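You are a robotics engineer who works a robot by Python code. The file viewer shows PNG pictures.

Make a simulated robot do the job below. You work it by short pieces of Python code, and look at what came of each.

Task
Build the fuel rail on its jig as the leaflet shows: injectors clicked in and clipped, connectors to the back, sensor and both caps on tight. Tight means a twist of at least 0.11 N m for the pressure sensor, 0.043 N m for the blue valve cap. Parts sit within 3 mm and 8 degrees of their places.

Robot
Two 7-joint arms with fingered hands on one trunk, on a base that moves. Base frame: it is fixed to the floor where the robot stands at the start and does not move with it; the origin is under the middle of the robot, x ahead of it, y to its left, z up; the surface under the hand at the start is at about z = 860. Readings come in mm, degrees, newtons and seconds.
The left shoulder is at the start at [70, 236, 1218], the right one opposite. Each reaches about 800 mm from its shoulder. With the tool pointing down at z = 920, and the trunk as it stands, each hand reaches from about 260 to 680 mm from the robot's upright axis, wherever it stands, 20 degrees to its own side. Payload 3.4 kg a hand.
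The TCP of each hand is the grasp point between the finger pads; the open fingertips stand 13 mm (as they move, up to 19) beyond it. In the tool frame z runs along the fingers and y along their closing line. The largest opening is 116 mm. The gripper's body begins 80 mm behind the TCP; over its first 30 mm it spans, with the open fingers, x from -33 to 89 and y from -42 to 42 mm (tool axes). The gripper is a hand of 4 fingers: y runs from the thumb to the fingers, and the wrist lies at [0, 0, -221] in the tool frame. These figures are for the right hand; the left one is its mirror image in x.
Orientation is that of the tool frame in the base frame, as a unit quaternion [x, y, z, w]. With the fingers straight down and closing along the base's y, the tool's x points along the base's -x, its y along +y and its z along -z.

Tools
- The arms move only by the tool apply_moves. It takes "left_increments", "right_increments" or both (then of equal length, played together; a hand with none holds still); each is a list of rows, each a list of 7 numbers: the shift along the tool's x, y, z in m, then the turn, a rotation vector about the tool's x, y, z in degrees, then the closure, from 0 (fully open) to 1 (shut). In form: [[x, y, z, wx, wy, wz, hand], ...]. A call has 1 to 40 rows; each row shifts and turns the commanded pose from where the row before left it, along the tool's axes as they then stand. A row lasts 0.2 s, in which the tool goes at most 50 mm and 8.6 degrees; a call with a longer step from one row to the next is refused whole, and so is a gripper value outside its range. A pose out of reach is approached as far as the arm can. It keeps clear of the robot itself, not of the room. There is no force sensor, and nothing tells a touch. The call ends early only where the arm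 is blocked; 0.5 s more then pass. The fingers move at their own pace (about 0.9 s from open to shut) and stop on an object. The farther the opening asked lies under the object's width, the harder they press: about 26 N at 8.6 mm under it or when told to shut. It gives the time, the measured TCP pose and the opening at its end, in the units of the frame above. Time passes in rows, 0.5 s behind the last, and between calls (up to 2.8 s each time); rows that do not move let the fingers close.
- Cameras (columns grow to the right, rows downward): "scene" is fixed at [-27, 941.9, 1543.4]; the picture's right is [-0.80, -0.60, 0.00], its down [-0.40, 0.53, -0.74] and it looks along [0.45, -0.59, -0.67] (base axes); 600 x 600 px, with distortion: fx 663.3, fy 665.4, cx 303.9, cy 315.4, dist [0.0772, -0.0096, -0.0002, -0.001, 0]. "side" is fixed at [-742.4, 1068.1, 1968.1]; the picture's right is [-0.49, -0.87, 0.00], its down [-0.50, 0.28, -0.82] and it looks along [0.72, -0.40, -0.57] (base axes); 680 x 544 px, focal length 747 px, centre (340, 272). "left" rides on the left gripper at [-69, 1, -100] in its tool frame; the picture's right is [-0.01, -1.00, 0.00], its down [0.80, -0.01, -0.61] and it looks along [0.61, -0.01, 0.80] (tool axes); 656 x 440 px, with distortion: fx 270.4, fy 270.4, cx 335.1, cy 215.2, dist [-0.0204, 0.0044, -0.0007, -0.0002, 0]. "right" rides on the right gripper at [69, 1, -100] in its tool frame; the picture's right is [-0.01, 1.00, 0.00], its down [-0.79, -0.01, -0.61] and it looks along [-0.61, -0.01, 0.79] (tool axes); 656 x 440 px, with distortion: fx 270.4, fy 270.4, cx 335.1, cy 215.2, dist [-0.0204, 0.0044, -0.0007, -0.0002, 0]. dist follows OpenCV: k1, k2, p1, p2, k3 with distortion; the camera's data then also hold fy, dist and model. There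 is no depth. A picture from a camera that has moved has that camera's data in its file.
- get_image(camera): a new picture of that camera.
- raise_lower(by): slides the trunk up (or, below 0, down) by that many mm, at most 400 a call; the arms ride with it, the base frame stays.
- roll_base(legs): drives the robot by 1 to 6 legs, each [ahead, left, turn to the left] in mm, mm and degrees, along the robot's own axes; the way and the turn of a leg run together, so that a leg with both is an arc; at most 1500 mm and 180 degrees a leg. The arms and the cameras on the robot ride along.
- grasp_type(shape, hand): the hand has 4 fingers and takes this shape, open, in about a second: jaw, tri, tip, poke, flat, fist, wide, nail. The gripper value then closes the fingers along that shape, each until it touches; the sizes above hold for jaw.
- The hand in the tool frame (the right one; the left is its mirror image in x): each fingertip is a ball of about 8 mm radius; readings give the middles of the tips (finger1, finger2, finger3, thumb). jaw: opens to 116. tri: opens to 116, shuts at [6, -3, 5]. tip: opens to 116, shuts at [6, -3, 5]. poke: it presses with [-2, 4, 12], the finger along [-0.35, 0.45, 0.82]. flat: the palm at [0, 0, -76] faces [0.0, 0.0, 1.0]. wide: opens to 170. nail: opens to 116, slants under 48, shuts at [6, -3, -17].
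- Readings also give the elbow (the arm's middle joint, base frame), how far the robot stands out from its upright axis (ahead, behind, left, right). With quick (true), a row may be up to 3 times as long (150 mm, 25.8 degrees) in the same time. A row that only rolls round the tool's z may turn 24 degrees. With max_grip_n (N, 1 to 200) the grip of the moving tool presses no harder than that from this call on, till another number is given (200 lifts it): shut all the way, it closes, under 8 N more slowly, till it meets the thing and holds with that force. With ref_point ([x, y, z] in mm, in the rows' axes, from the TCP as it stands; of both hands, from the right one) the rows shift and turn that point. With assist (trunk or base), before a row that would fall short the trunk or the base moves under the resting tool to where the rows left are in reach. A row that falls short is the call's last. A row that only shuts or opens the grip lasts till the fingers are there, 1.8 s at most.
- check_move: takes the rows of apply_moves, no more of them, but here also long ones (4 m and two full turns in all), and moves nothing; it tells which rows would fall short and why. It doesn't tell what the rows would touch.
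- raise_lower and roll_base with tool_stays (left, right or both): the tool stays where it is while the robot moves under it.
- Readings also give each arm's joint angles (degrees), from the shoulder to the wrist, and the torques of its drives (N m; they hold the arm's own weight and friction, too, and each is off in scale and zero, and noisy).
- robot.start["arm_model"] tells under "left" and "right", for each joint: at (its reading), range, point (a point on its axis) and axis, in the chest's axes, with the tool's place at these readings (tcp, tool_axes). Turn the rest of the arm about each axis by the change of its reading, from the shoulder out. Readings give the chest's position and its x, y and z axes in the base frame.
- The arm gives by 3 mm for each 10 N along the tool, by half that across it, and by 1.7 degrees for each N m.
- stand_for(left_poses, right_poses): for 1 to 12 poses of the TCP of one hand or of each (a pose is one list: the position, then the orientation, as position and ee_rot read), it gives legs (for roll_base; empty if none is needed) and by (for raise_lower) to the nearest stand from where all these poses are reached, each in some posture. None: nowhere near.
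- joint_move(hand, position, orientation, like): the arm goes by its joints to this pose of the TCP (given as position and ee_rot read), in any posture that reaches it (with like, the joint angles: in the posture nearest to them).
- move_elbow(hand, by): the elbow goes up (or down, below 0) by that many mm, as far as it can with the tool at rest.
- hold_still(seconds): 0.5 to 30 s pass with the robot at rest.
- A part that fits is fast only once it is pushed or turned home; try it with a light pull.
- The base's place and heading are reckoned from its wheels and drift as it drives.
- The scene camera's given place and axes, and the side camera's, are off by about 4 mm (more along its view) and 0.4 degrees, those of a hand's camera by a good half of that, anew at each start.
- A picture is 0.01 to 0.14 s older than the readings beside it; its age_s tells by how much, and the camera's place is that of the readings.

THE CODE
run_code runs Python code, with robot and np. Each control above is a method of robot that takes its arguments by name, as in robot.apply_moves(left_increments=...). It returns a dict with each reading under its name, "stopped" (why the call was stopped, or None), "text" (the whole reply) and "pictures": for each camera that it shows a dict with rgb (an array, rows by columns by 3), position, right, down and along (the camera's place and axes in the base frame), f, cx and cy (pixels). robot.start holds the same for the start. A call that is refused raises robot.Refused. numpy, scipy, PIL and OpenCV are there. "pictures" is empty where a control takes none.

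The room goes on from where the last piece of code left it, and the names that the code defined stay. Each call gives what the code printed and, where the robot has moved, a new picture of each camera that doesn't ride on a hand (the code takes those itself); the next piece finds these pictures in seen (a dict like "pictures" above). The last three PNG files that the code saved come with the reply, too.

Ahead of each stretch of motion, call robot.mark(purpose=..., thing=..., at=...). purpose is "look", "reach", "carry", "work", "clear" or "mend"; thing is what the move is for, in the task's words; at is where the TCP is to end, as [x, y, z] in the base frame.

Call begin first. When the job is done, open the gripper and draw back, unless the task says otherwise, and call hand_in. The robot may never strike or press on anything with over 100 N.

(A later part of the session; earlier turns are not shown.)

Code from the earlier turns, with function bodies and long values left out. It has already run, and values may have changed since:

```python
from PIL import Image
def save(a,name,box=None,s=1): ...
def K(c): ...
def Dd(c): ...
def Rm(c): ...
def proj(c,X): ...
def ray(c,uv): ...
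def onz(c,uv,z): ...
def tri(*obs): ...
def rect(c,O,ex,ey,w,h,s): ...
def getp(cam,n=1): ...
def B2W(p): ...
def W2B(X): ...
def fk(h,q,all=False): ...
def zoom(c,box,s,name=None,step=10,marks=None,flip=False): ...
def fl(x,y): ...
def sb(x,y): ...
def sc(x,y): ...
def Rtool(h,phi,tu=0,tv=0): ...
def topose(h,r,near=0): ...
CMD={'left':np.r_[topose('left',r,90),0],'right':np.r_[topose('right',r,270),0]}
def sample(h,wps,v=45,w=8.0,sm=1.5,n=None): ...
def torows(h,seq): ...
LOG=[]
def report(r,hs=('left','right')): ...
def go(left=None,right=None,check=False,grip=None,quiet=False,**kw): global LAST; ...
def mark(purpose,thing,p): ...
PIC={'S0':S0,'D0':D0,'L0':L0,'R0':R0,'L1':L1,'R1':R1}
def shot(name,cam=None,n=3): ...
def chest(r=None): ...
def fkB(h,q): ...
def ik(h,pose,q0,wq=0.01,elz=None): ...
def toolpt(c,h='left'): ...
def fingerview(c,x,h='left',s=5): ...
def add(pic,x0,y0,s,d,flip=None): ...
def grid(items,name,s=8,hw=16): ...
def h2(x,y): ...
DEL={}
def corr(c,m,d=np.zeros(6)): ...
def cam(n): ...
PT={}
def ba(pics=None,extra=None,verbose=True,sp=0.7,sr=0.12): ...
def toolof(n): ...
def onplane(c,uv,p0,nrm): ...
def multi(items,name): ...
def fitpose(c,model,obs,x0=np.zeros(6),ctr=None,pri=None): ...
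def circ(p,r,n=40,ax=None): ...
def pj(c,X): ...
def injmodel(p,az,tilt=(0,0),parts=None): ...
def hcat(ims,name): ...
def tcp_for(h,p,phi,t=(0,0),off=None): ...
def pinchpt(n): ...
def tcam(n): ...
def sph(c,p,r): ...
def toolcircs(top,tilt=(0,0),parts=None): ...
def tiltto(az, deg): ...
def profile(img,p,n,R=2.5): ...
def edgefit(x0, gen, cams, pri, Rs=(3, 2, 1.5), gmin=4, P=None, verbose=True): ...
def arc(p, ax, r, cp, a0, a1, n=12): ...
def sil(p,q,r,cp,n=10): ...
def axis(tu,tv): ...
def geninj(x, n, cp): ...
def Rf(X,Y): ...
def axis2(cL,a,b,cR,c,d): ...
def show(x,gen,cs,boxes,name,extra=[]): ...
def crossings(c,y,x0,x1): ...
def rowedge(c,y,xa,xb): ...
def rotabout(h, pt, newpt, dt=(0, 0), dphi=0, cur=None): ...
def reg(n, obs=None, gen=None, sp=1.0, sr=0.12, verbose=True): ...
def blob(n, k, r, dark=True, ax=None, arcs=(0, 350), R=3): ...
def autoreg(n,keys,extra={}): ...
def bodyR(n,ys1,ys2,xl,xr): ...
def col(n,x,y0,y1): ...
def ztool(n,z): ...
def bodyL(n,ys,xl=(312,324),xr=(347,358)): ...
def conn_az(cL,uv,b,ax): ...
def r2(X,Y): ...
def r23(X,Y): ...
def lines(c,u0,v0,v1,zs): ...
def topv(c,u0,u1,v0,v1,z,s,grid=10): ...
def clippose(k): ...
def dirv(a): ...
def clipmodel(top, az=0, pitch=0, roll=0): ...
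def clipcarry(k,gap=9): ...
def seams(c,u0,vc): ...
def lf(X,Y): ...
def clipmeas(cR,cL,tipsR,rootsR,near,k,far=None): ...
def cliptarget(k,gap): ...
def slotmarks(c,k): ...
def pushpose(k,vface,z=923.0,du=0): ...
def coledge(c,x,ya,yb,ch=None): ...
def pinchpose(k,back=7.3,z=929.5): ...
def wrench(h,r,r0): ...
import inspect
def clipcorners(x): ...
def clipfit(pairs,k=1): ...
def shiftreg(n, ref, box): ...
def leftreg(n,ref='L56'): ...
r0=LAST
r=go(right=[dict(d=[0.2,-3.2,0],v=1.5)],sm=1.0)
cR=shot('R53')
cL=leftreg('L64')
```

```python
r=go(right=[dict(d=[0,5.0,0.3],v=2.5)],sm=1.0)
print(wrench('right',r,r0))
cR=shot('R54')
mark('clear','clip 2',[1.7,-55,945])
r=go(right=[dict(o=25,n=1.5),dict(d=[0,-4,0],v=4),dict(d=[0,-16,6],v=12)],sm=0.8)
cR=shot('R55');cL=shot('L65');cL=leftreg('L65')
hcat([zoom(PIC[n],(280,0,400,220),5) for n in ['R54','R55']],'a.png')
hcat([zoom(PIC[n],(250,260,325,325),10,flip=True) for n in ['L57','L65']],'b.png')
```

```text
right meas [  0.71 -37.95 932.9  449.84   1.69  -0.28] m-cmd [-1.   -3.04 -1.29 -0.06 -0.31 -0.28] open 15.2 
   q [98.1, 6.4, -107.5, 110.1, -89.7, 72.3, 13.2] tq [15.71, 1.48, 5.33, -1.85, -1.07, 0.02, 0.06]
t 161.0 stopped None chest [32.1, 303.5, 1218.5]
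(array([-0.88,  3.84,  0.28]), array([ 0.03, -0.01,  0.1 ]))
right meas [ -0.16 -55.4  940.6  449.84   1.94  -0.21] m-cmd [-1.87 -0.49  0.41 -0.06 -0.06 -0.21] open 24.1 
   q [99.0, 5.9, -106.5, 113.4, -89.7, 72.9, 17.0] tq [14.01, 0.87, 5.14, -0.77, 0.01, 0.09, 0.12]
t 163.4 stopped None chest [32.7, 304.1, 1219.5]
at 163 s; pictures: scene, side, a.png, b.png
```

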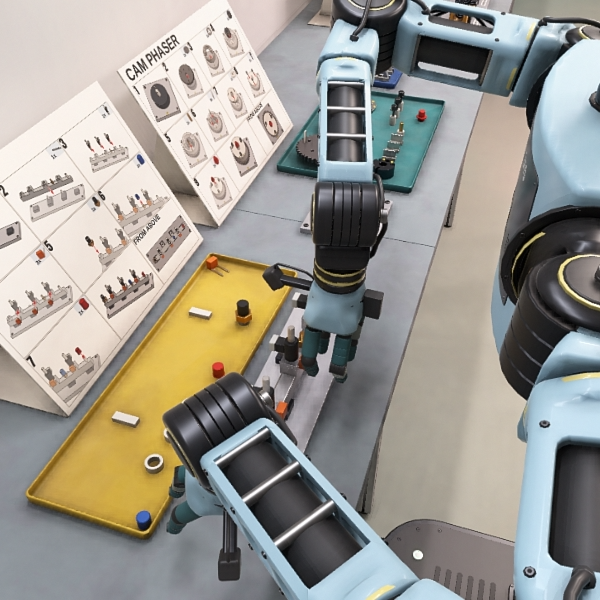

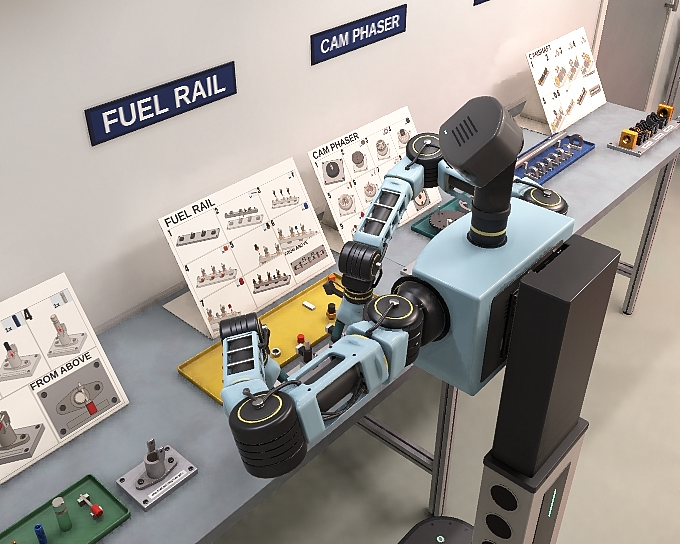

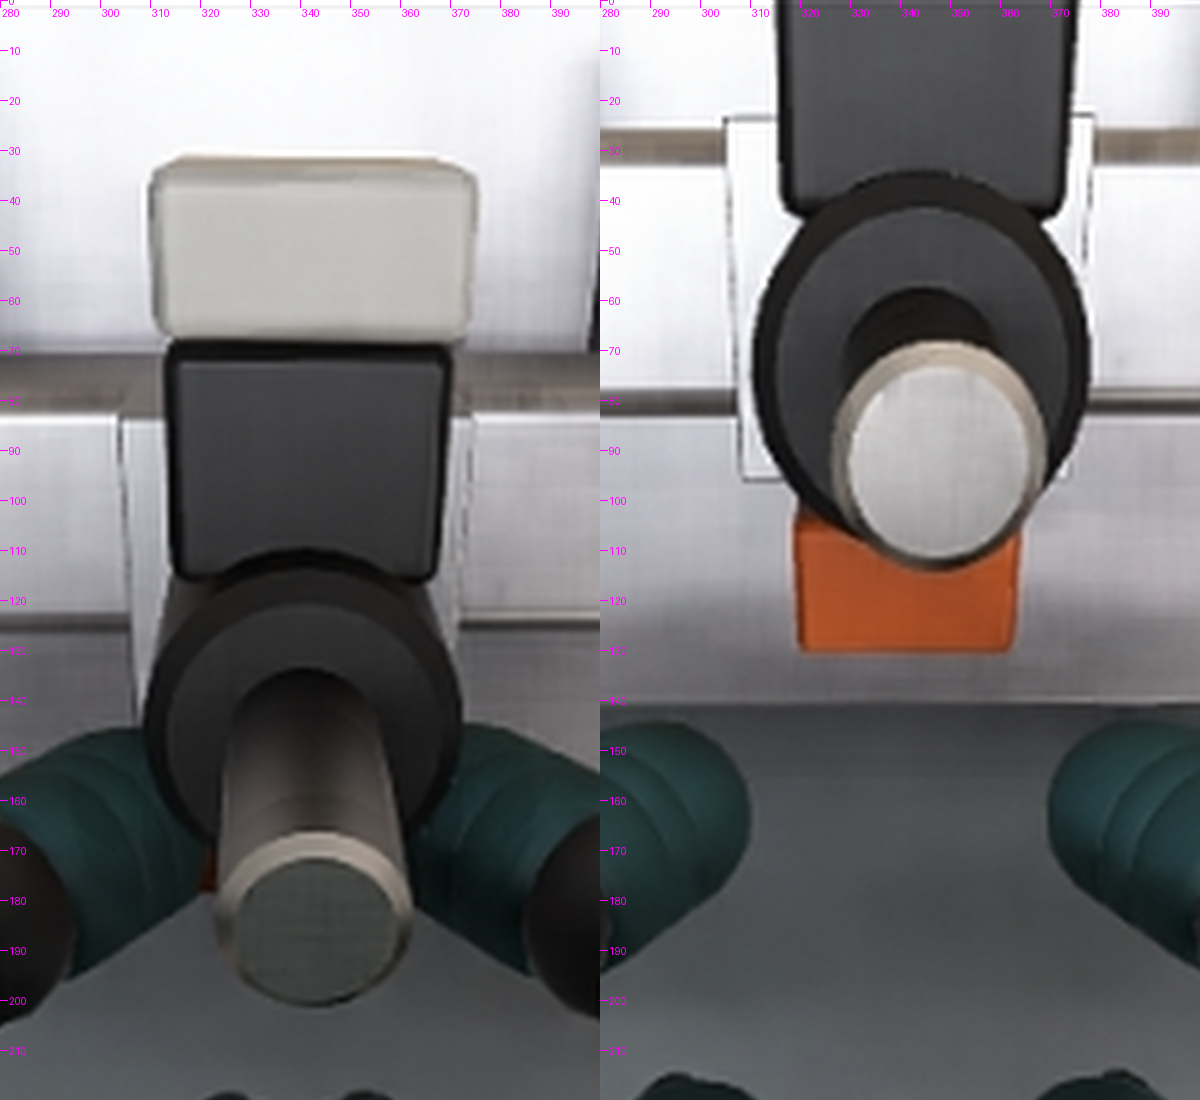

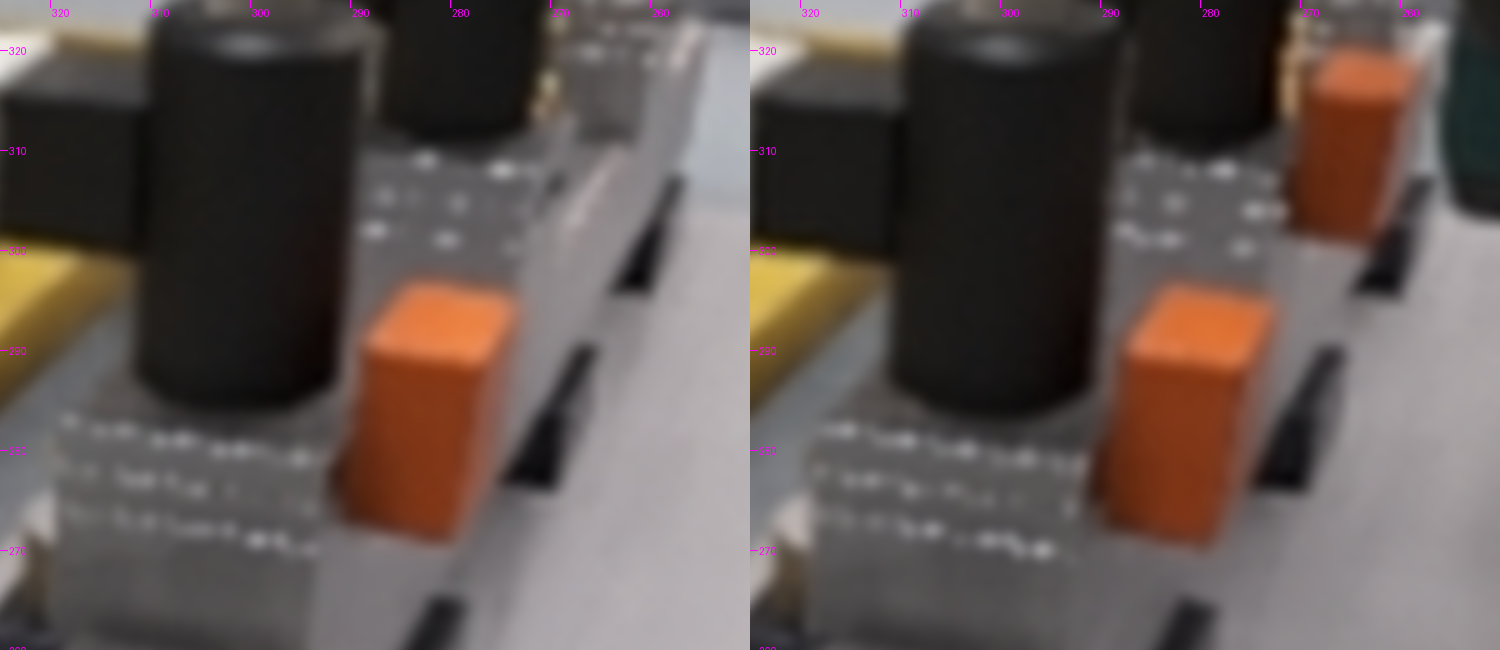

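```python
DEL['R55']=DEL['R47'].copy()
cR=reg('R55',dict(q2FL=(308.5,95.7),q2FR=(373.3,95.5),q2BL=(304.6,23.3),q2BR=(378.8,23)))
x=clipfit([(cR,dict(FLt=(318.6,103.5),RLt=(319.6,130),RRt=(362.8,130))),(cL,dict(FLt=(269.4,316),RLt=(260.6,314.8),FLb=(271,301.5),RLb=(262.8,300.3)))],2)
x=clipfit([(cL,dict(FLt=(287.6,289.5),RLt=(276.6,288),FLb=(289.8,271.8),RLb=(279.2,270),RRt=(272.2,294.8),FRt=(282.6,296.1)))],1)
cC,azC=clippose('C');print(cC,azC)
c=cam('R44')
wall=[pj(c,[[u,224.5,874] for u in (150,200,239.5)]),pj(c,[[239.5,v,874] for v in (150,200,224.5)])]
zoom(c,(110,70,240,190),8,'a.png',marks=[pj(c,l) for l in clipmodel(cC,azC)]+wall)
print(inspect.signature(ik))
```

```text
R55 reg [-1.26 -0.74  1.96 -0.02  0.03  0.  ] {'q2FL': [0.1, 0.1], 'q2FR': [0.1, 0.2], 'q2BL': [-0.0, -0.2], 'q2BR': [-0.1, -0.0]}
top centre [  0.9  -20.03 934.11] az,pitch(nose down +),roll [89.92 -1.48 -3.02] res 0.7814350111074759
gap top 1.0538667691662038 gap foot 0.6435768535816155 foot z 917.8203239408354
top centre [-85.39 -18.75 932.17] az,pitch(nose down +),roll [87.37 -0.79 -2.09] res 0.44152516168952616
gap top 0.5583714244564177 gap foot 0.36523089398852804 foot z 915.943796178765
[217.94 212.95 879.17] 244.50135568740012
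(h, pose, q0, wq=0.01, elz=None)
at 163 s; pictures: a.png
```

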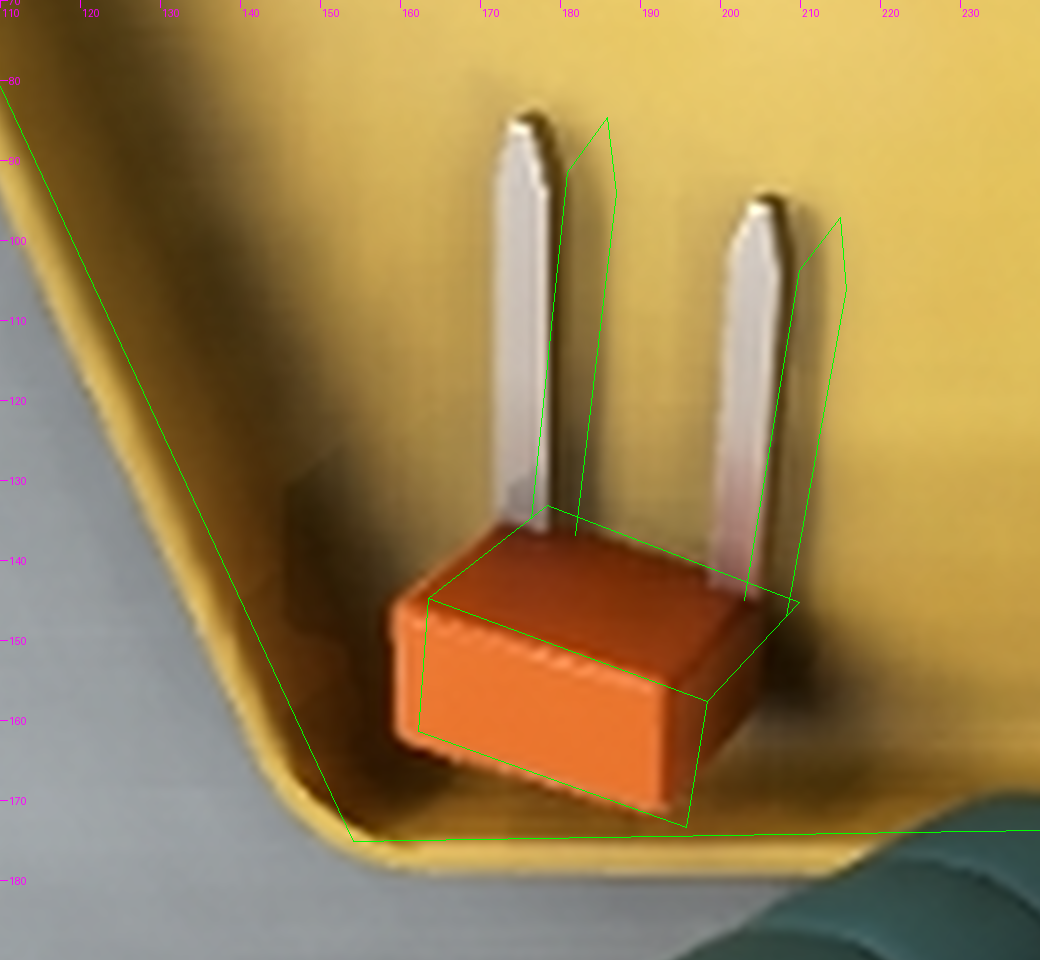

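```python
q=[W2B(onz(c,p,879)) for p in [(158.7,145.3),(193.7,155.2),(193.5,171.2),(159.3,162.3)]];print(q)
cC=np.mean(q,0)
tp=[W2B(onz(c,p,864.2)) for p in [(176.2,84),(206,94.3)]];d=np.mean(tp,0)-cC;azC=np.degrees(np.arctan2(d[1],d[0]))%360;print(cC,azC,tp,np.linalg.norm(d[:2]))
print('back wall inner/outer',[W2B(onz(c,p,874)) for p in [(170,175.3),(205,175.5),(170,179),(205,179.2)]])
print('right wall inner/outer',[W2B(onz(c,p,874)) for p in [(112,86),(130,131),(144.5,163),(128,133)]])
a=np.radians(azC);dv=np.array([np.cos(a),np.sin(a)]);nv=np.array([-np.sin(a),np.cos(a)])
for f in (0,2):
  for half in (16.5,18.5):
    print(f,half,cC[:2]+f*dv+half*nv,cC[:2]+f*dv-half*nv)
```

```text
[array([226.17, 205.06, 879.  ]), array([210.18, 210.73, 879.  ]), array([213.34, 219.85, 879.  ]), array([229.7 , 214.33, 879.  ])]
[219.85 212.49 879.  ] 249.0372156297907 [array([214.97, 179.89, 864.2 ]), array([201.7 , 184.96, 864.2 ])] 32.19577241680028
back wall inner/outer [array([230.54, 224.75, 874.  ]), array([210.75, 225.24, 874.  ]), array([231.46, 227.1 , 874.  ]), array([211.48, 227.59, 874.  ])]
right wall inner/outer [array([239.72, 178.16, 874.  ]), array([241.3 , 199.22, 874.  ]), array([241.71, 216.97, 874.  ]), array([242.82, 200.22, 874.  ])]
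0 16.5 [235.26 206.59] [204.44 218.4 ]
0 18.5 [237.13 205.87] [202.57 219.11]
2 16.5 [234.54 204.72] [203.73 216.53]
2 18.5 [236.41 204.01] [201.86 217.24]
at 163 s; pictures: none, as the robot has not moved
```

```python
azC=249.7
a=np.radians(azC);dv=np.array([np.cos(a),np.sin(a)]);nv=np.array([-np.sin(a),np.cos(a)])
pC=tcp_for('right',[*(cC[:2]+0.8*dv-0.6*nv),877.7],azC,off=[19,0.2,5]);print(pC)
wp=[dict(p=[5,-62,980],t=[0,0],o=20,v=30),dict(p=[30,-52,1018],phi=430),dict(p=[140,100,1020],phi=340),dict(p=[pC[0]-10,pC[1]-18,975],phi=272),dict(p=pC+[1,1.5,26],phi=azC,v=25)]
rr=go(right=wp+[dict(p=pC)],check=True,w=8.3)
print(ik('right',np.r_[pC,azC,0,0],np.array(LOG[-16][1]['right_joint angles'])),LOG[-16][0]['right'])
```

```text
[225.79 229.7  882.7 ]
28 rows; every row is in reach
right fingertips at the last pose, as now bent (base frame): [[622.0, 345.0, 878.0], [660.0, 344.0, 878.0], [659.0, 304.0, 879.0], [622.0, 305.0, 878.0]]
(array([ 109.46,   19.79, -143.43,   89.15,  -90.01,   41.35, -172.  ]), np.float64(56.1854443529308)) [-90.2  -39.   928.   449.3    5.    -0.     0.98]
at 163 s; pictures: scene, side
```

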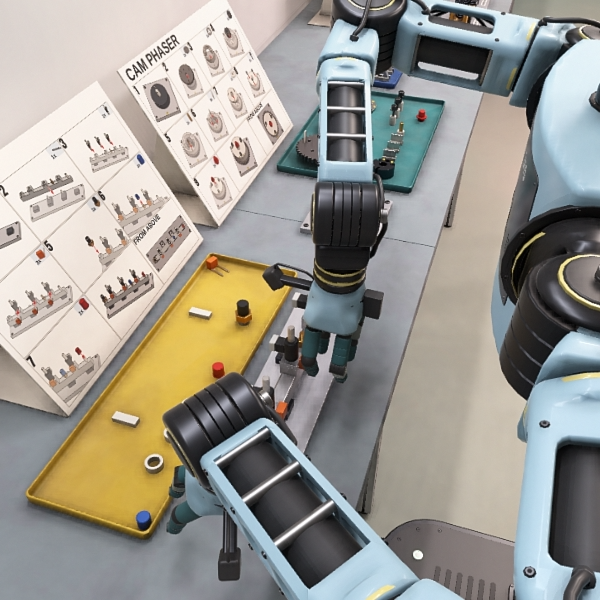

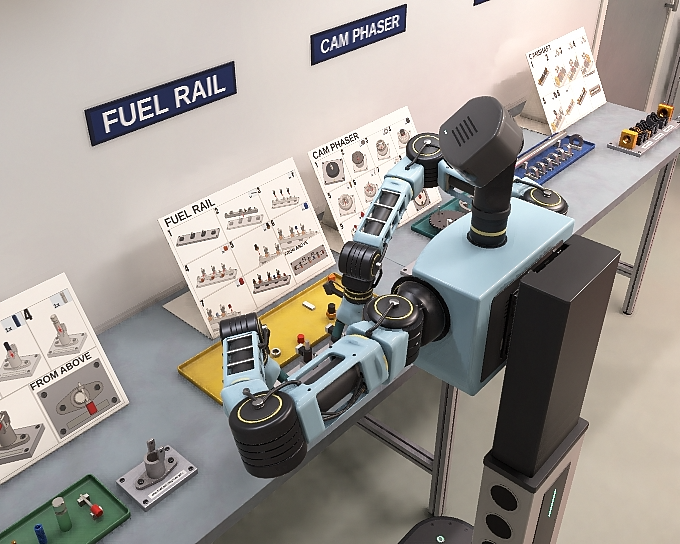

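```python
mark('reach','clip 3',pC)
r=go(right=wp,w=8.3)
c=shot('R56')
Image.fromarray(c['rgb']).resize((1312,880),Image.LANCZOS).save('a.png')
zoom(c,(270,50,400,200),7,'b.png',marks=[pj(cam('R56'),l) for l in clipmodel(cC,azC)])
```

```text
right meas [223.69 231.67 910.   249.71  -0.44  -0.21] m-cmd [-3.09  0.47  1.3   0.01 -0.44 -0.21] open 20.4 
   q [95.6, 22.5, -118.6, 61.8, -72.1, 69.9, 145.5] tq [20.43, -0.24, 3.98, -1.87, 0.02, 0.11, 0.18]
t 169.6 stopped None chest [33.7, 303.6, 1217.5]
at 170 s; pictures: scene, side, a.png, b.png
```

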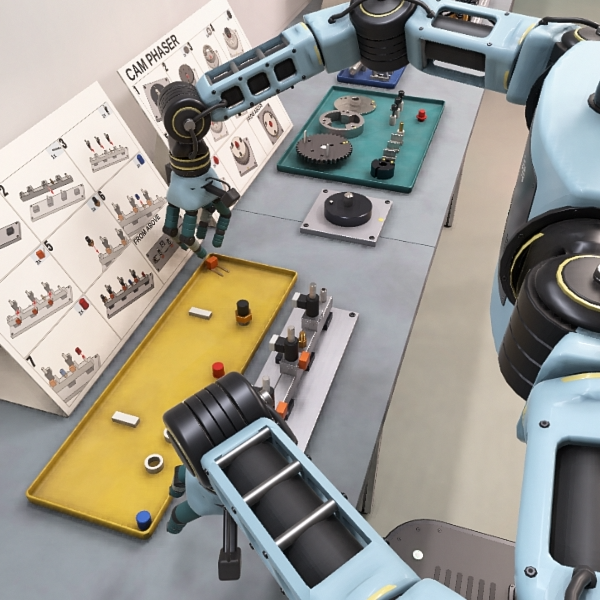

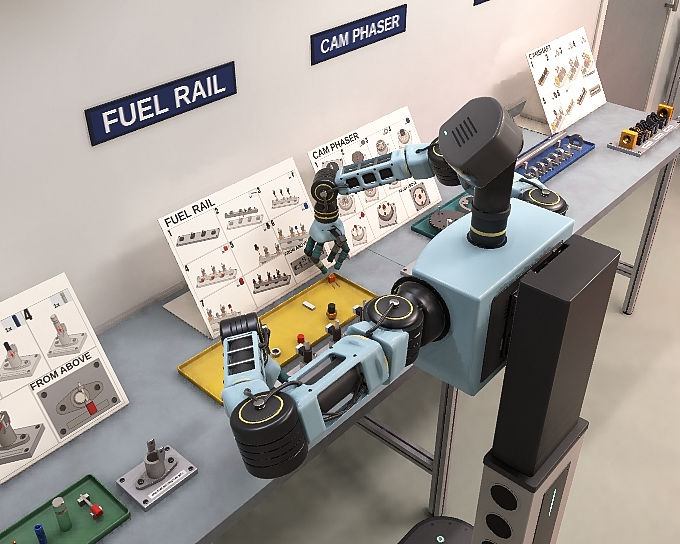

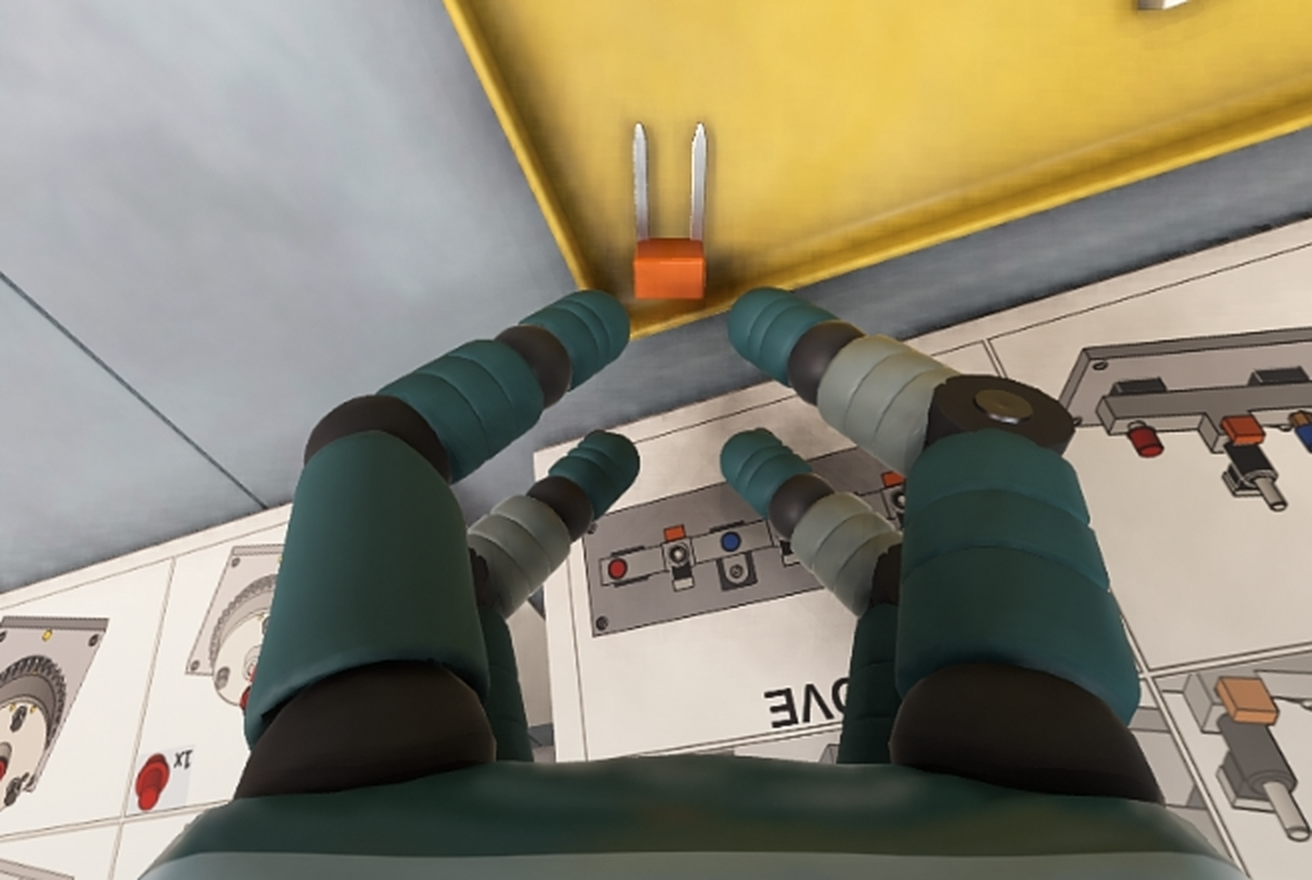

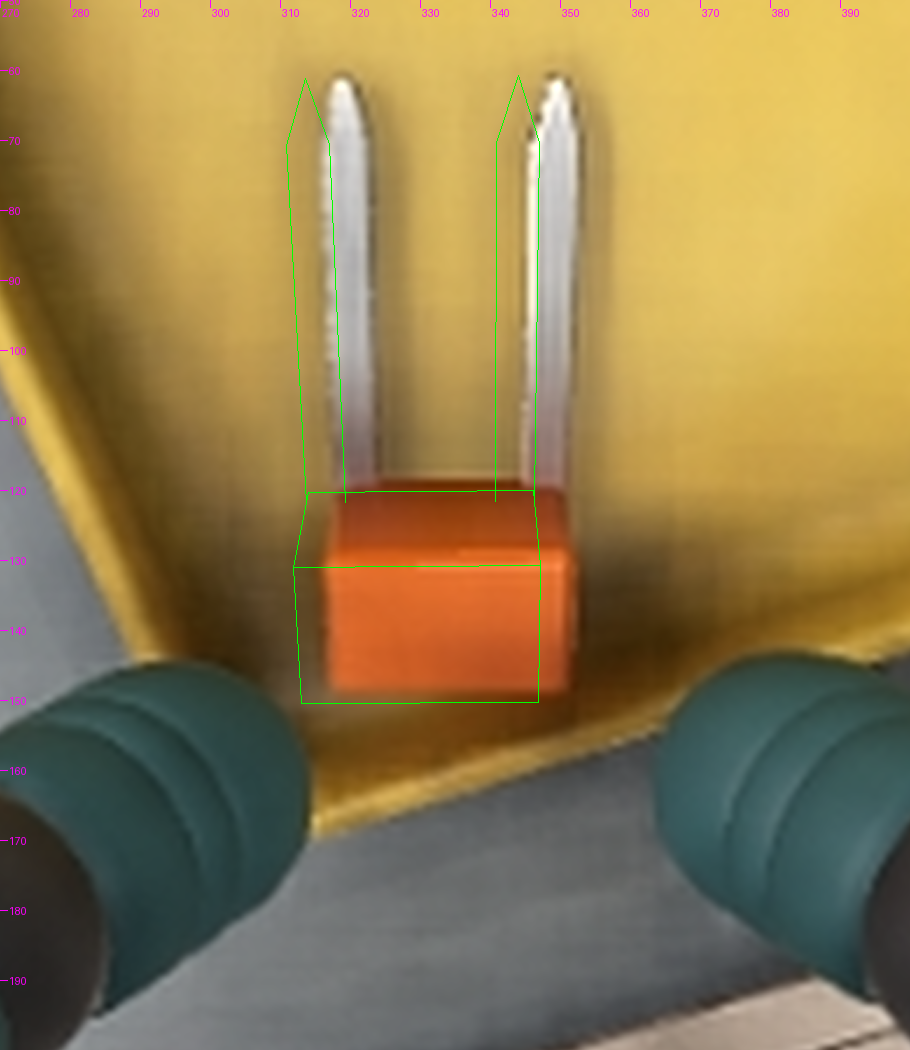

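```python
c=cam('R56')
q=[W2B(onz(c,p,879)) for p in [(316.3,128.3),(351.7,128),(351,148.5),(317,148.6)]]
cC=np.mean(q,0);print(cC,np.linalg.norm(q[0]-q[1]))
tp=[W2B(onz(c,p,864.2)) for p in [(318.7,60.5),(349.5,60.5)]];d=np.mean(tp,0)-cC;azC=np.degrees(np.arctan2(d[1],d[0]))%360;print(azC)
print('walls',[W2B(onz(c,p,874)) for p in [(272,90),(294,143),(320,165),(360,153.3)]])
def intool(n,p):
    m=PIC[n]['meas'];return Rtool(PIC[n]['cam'],*m[3:6]).T@(np.asarray(p)-m[:3])
cc=cam('R45');qa=np.mean([W2B(onz(cc,p,879)) for p in [(320.6,153),(363.4,153),(362.6,176.5),(321.3,176.5)]],0);print('A in tool',intool('R45',qa))
a=np.radians(azC);dv=np.array([np.cos(a),np.sin(a)]);nv=np.array([-np.sin(a),np.cos(a)])
print('finger gap centre in tool', intool('R56',W2B(onz(c,(339,162),905))))
```

```text
[217.48 212.13 879.  ] 16.948937049875273
249.0668578342192
walls [array([236.53, 182.22, 874.  ]), array([238.31, 208.82, 874.  ]), array([230.63, 225.08, 874.  ]), array([208.29, 226.29, 874.  ])]
A in tool [21.48  2.77  1.35]
finger gap centre in tool [20.59  1.33  5.11]
at 170 s; pictures: none, as the robot has not moved
```

```python
tgt=tcp_for('right',cC,azC,off=[20.6,1.0,6.5]);print(tgt)
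bias=np.array([2.0,0.3,-0.5])
r=go(right=[dict(p=tgt+bias+[0,0,9],phi=azC,t=[0.3,0.2],v=12),dict(p=tgt+bias,v=5)],sm=1.0)
c=shot('R57')
hcat([zoom(PIC[n],(270,110,410,210),6) for n in ['R45','R57']],'a.png')
```

```text
[225.78 231.01 885.5 ]
right meas [226.24 229.22 885.6  249.25   0.04   0.11] m-cmd [-1.54 -2.09  0.6   0.19 -0.26 -0.09] open 19.7 
   q [93.0, 22.2, -119.1, 60.7, -72.9, 67.3, 145.5] tq [18.54, 0.51, 2.54, -2.71, -0.7, 0.0, 0.1]
t 171.1 stopped None chest [33.7, 302.3, 1216.9]
at 171 s; pictures: scene, side, a.png
```

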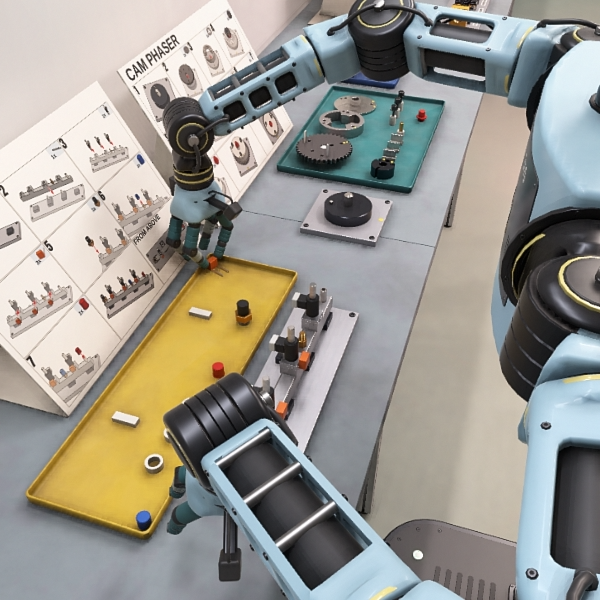

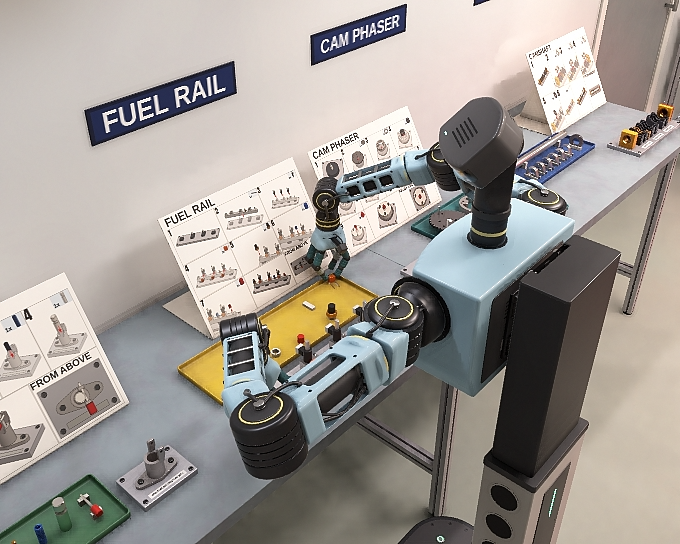

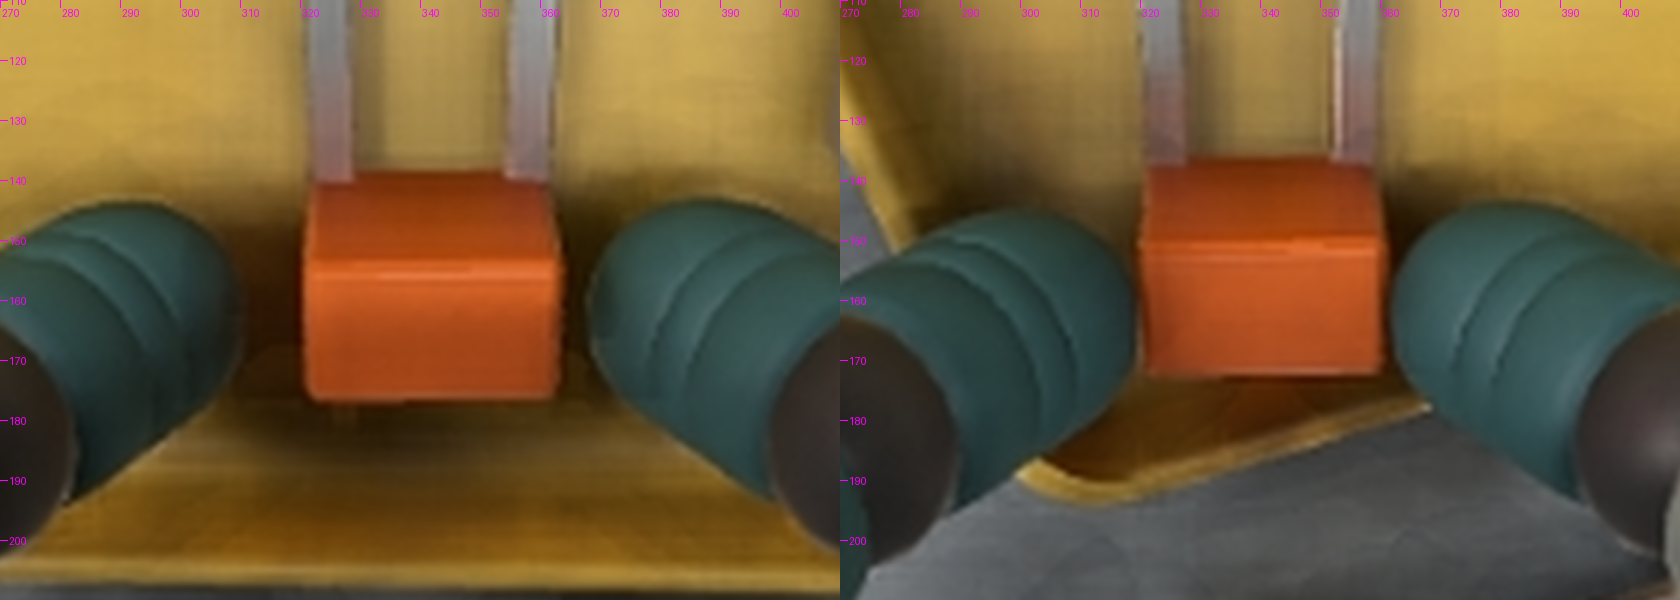

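```python
print(wrench('right',r,LOG[-2][1]))
mark('work','clip 3: draw out of the tray corner',CMD['right'][:3]+[-6,-6,0])
r=go(right=[dict(o=14.5,n=1.5,d=[-0.6,0,0.2]),dict(d=[-6,-6,0],v=3)],sm=0.8)
print(wrench('right',r,LOG[-3][1]))
c=shot('R58')
hcat([zoom(PIC[n],(270,60,410,210),6) for n in ['R57','R58']],'a.png')
```

```text
(array([ 2.27,  2.37, -4.67]), array([-0.01, -0.04,  0.08]))
right meas [219.61 226.51 886.9  249.14   0.11  -0.04] m-cmd [-1.56  1.2   1.7   0.07 -0.19 -0.24] open 13.8 
   q [93.5, 22.3, -119.3, 62.8, -73.5, 66.8, 147.5] tq [19.48, 0.2, 3.69, -1.24, 0.05, -0.02, 0.1]
t 173.2 stopped None chest [33.2, 301.8, 1217.8]
(array([-0.48,  0.13, -2.26]), array([0.03, 0.02, 0.08]))
at 173 s; pictures: scene, side, a.png
```

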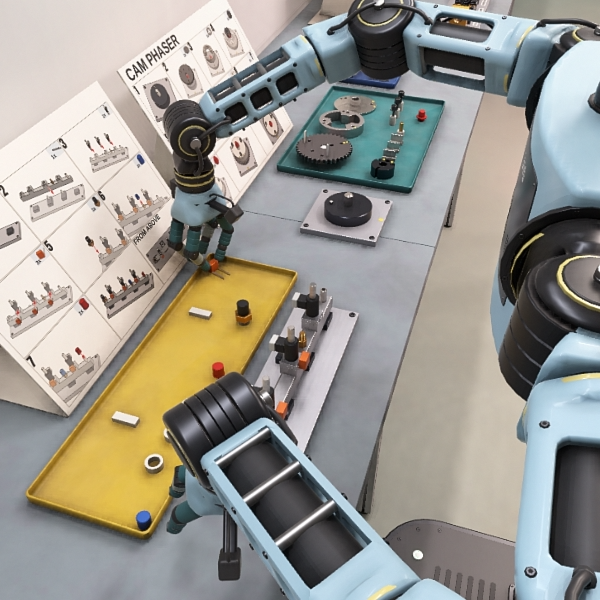

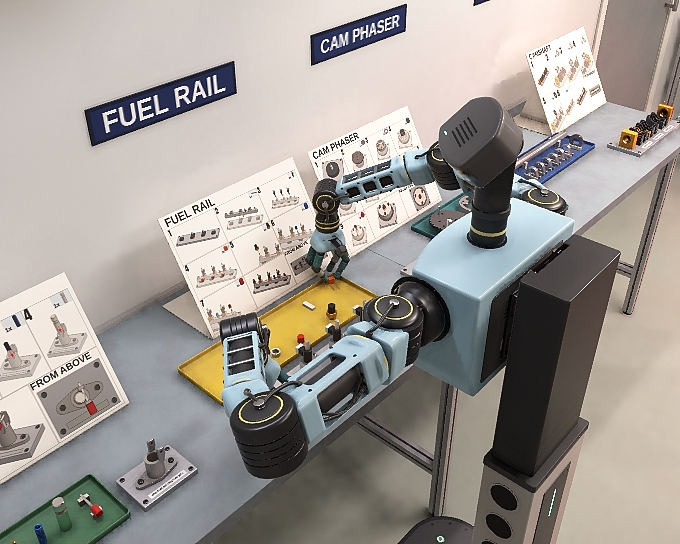

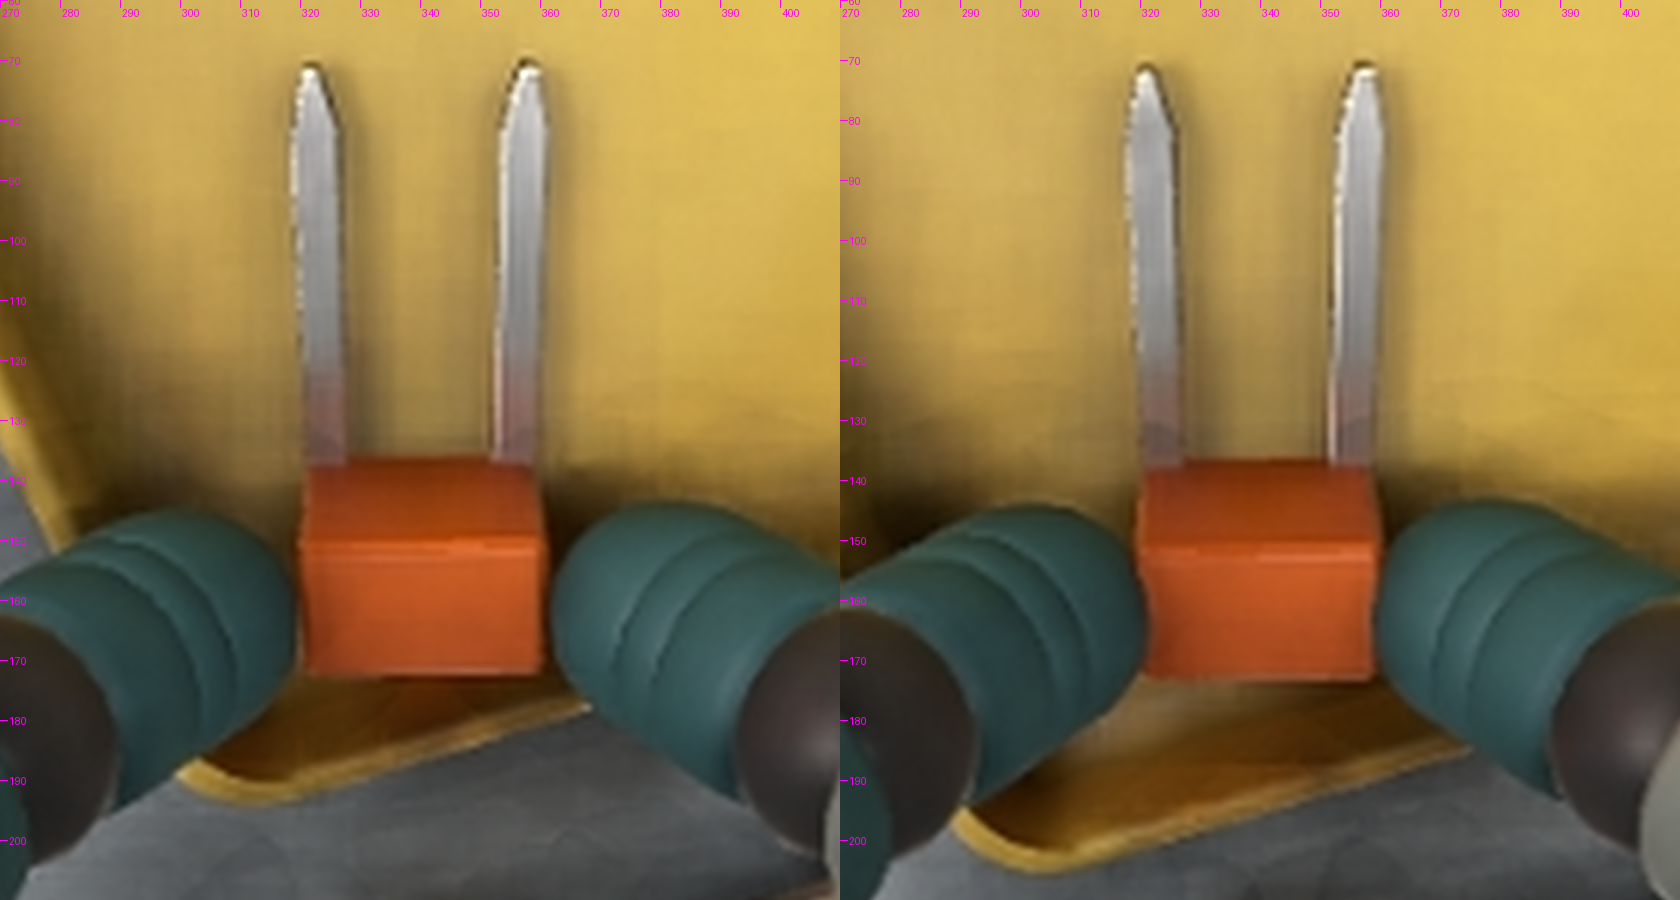

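```python
r=go(right=[dict(d=[-0.5,-3.5,0],v=3),dict(o=21,n=1.5)],sm=0.6,quiet=True)
mark('reach','clip 3',CMD['right'][:3]+[0,0,-5.5])
r=go(right=[dict(d=[0,0,-5.8],v=3)],sm=0.6)
print(wrench('right',r,LOG[-5][1]))
c=shot('R59')
hcat([zoom(PIC[n],(270,60,410,210),6) for n in ['R45','R59']],'a.png')
```

```text
right meas [218.92 222.31 880.6  249.14   0.07  -0.15] m-cmd [-1.76  0.5   1.2   0.07 -0.23 -0.35] open 20.3 
   q [93.2, 22.7, -119.6, 63.7, -73.9, 66.1, 148.1] tq [18.9, -0.05, 3.52, -1.61, -0.11, 0.19, 0.08]
t 175.7 stopped None chest [33.0, 302.1, 1217.8]
(array([ 0.43, -0.07, -2.45]), array([ 0.01, -0.02,  0.1 ]))
at 176 s; pictures: scene, side, a.png
```

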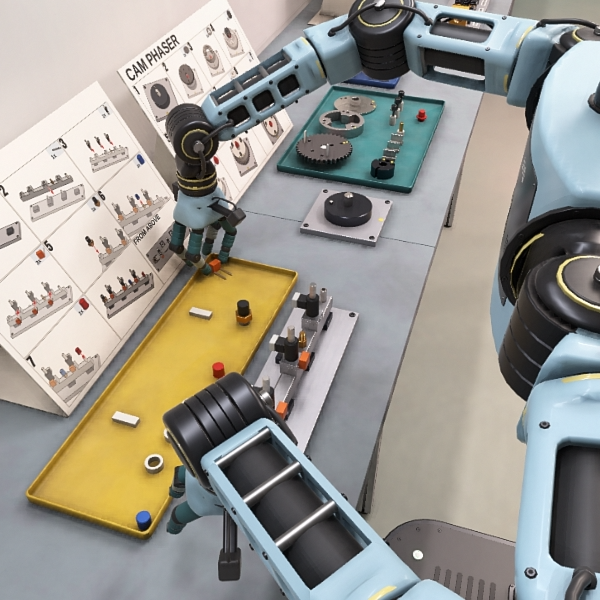

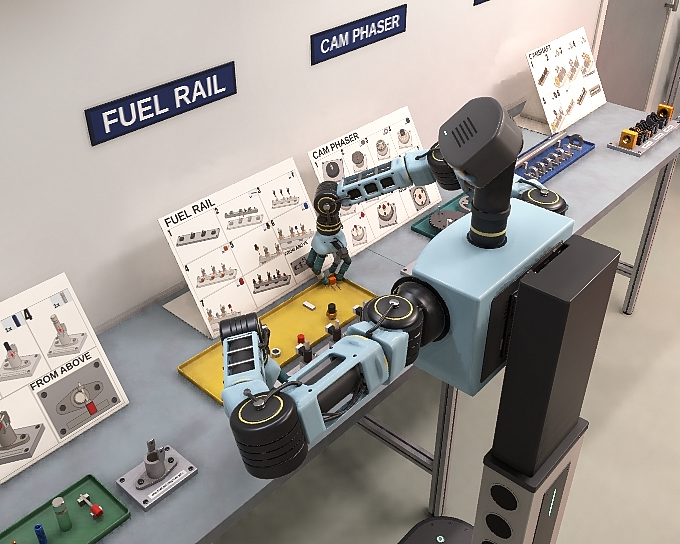

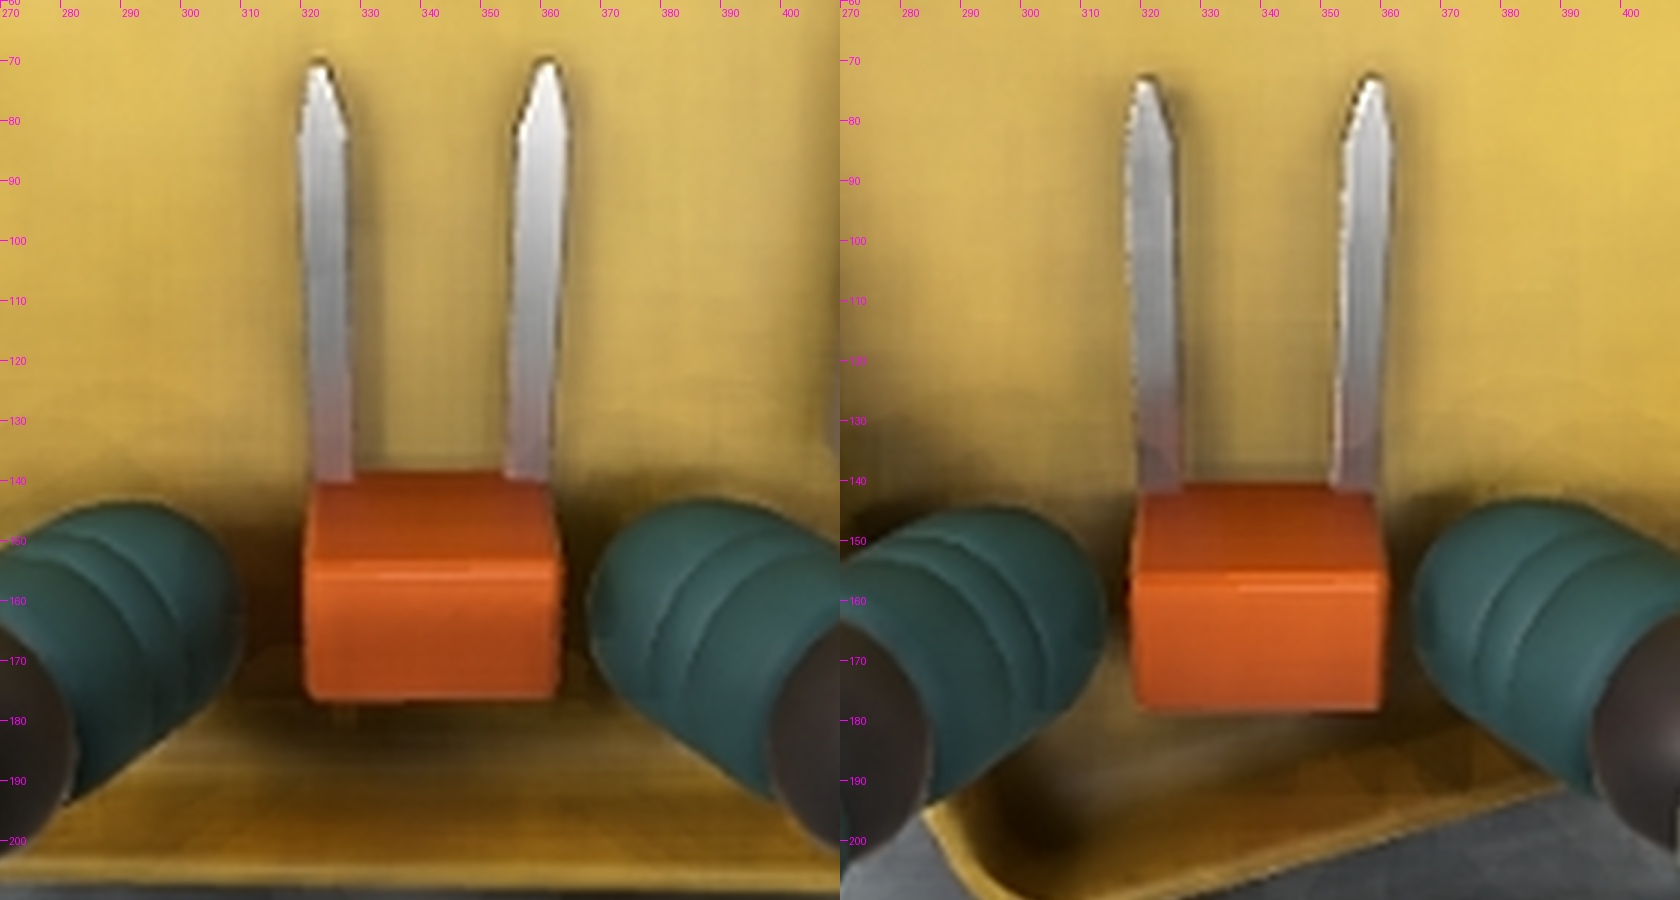

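```python
r=go(right=[dict(o=8,n=1.5)],sm=0.5,quiet=True)
mark('carry','clip 3',[92.5,-66,935])
r=go(right=[dict(d=[0,-0.5,14],v=10),dict(d=[-3,-8,26],v=22,t=[0,0])],sm=0.8)
c=shot('R60');print(r['right_fingertips'])
hcat([zoom(PIC[n],(280,50,400,210),5) for n in ['R46','R60']],'a.png')
wp=clipcarry(3,gap=6)
for w_ in wp[2:]: w_['p']=np.array(w_['p'])+[-2.2,0,0]
wp[3]['t']=[2,0];wp[3]['phi']=449.8
wp[-1]['p'][2]=934.5
print(wp)
rr=go(right=wp,check=True,w=8.4)
```

```text
right meas [216.97 213.78 919.5  249.14  -0.08  -0.22] m-cmd [-0.71  0.47  0.1   0.07 -0.08 -0.22] open 17.5 
   q [98.3, 25.2, -118.8, 69.9, -73.5, 69.5, 151.1] tq [20.98, -0.52, 4.7, -1.84, 0.06, 0.15, 0.08]
t 178.1 stopped None chest [33.2, 301.8, 1217.8]
[[18.3, 13.3, 2.5], [-18.8, 5.5, 0.0], [-19.3, -5.0, 0.0], [18.1, -13.6, 2.2]]
[{'p': array([ 192.95,  156.14, 1000.  ]), 'phi': np.float64(305.1881376406379)}, {'p': array([ 162.05,   84.67, 1020.  ]), 'phi': np.float64(349.28342891710963)}, {'p': array([ 106.86,  -75.55, 1018.  ]), 'phi': 440}, {'p': array([ 91.86, -78.55, 971.5 ]), 'phi': 449.8, 'v': 22, 't': [2, 0]}, {'p': array([ 91.86, -74.55, 944.5 ]), 'v': 14}, {'p': array([ 91.86, -72.55, 934.5 ]), 'v': 5}]
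31 rows; every row is in reach
right fingertips at the last pose, as now bent (base frame): [[334.0, 348.0, 931.0], [295.0, 344.0, 933.0], [292.0, 353.0, 933.0], [324.0, 374.0, 932.0]]
at 178 s; pictures: scene, side, a.png
```

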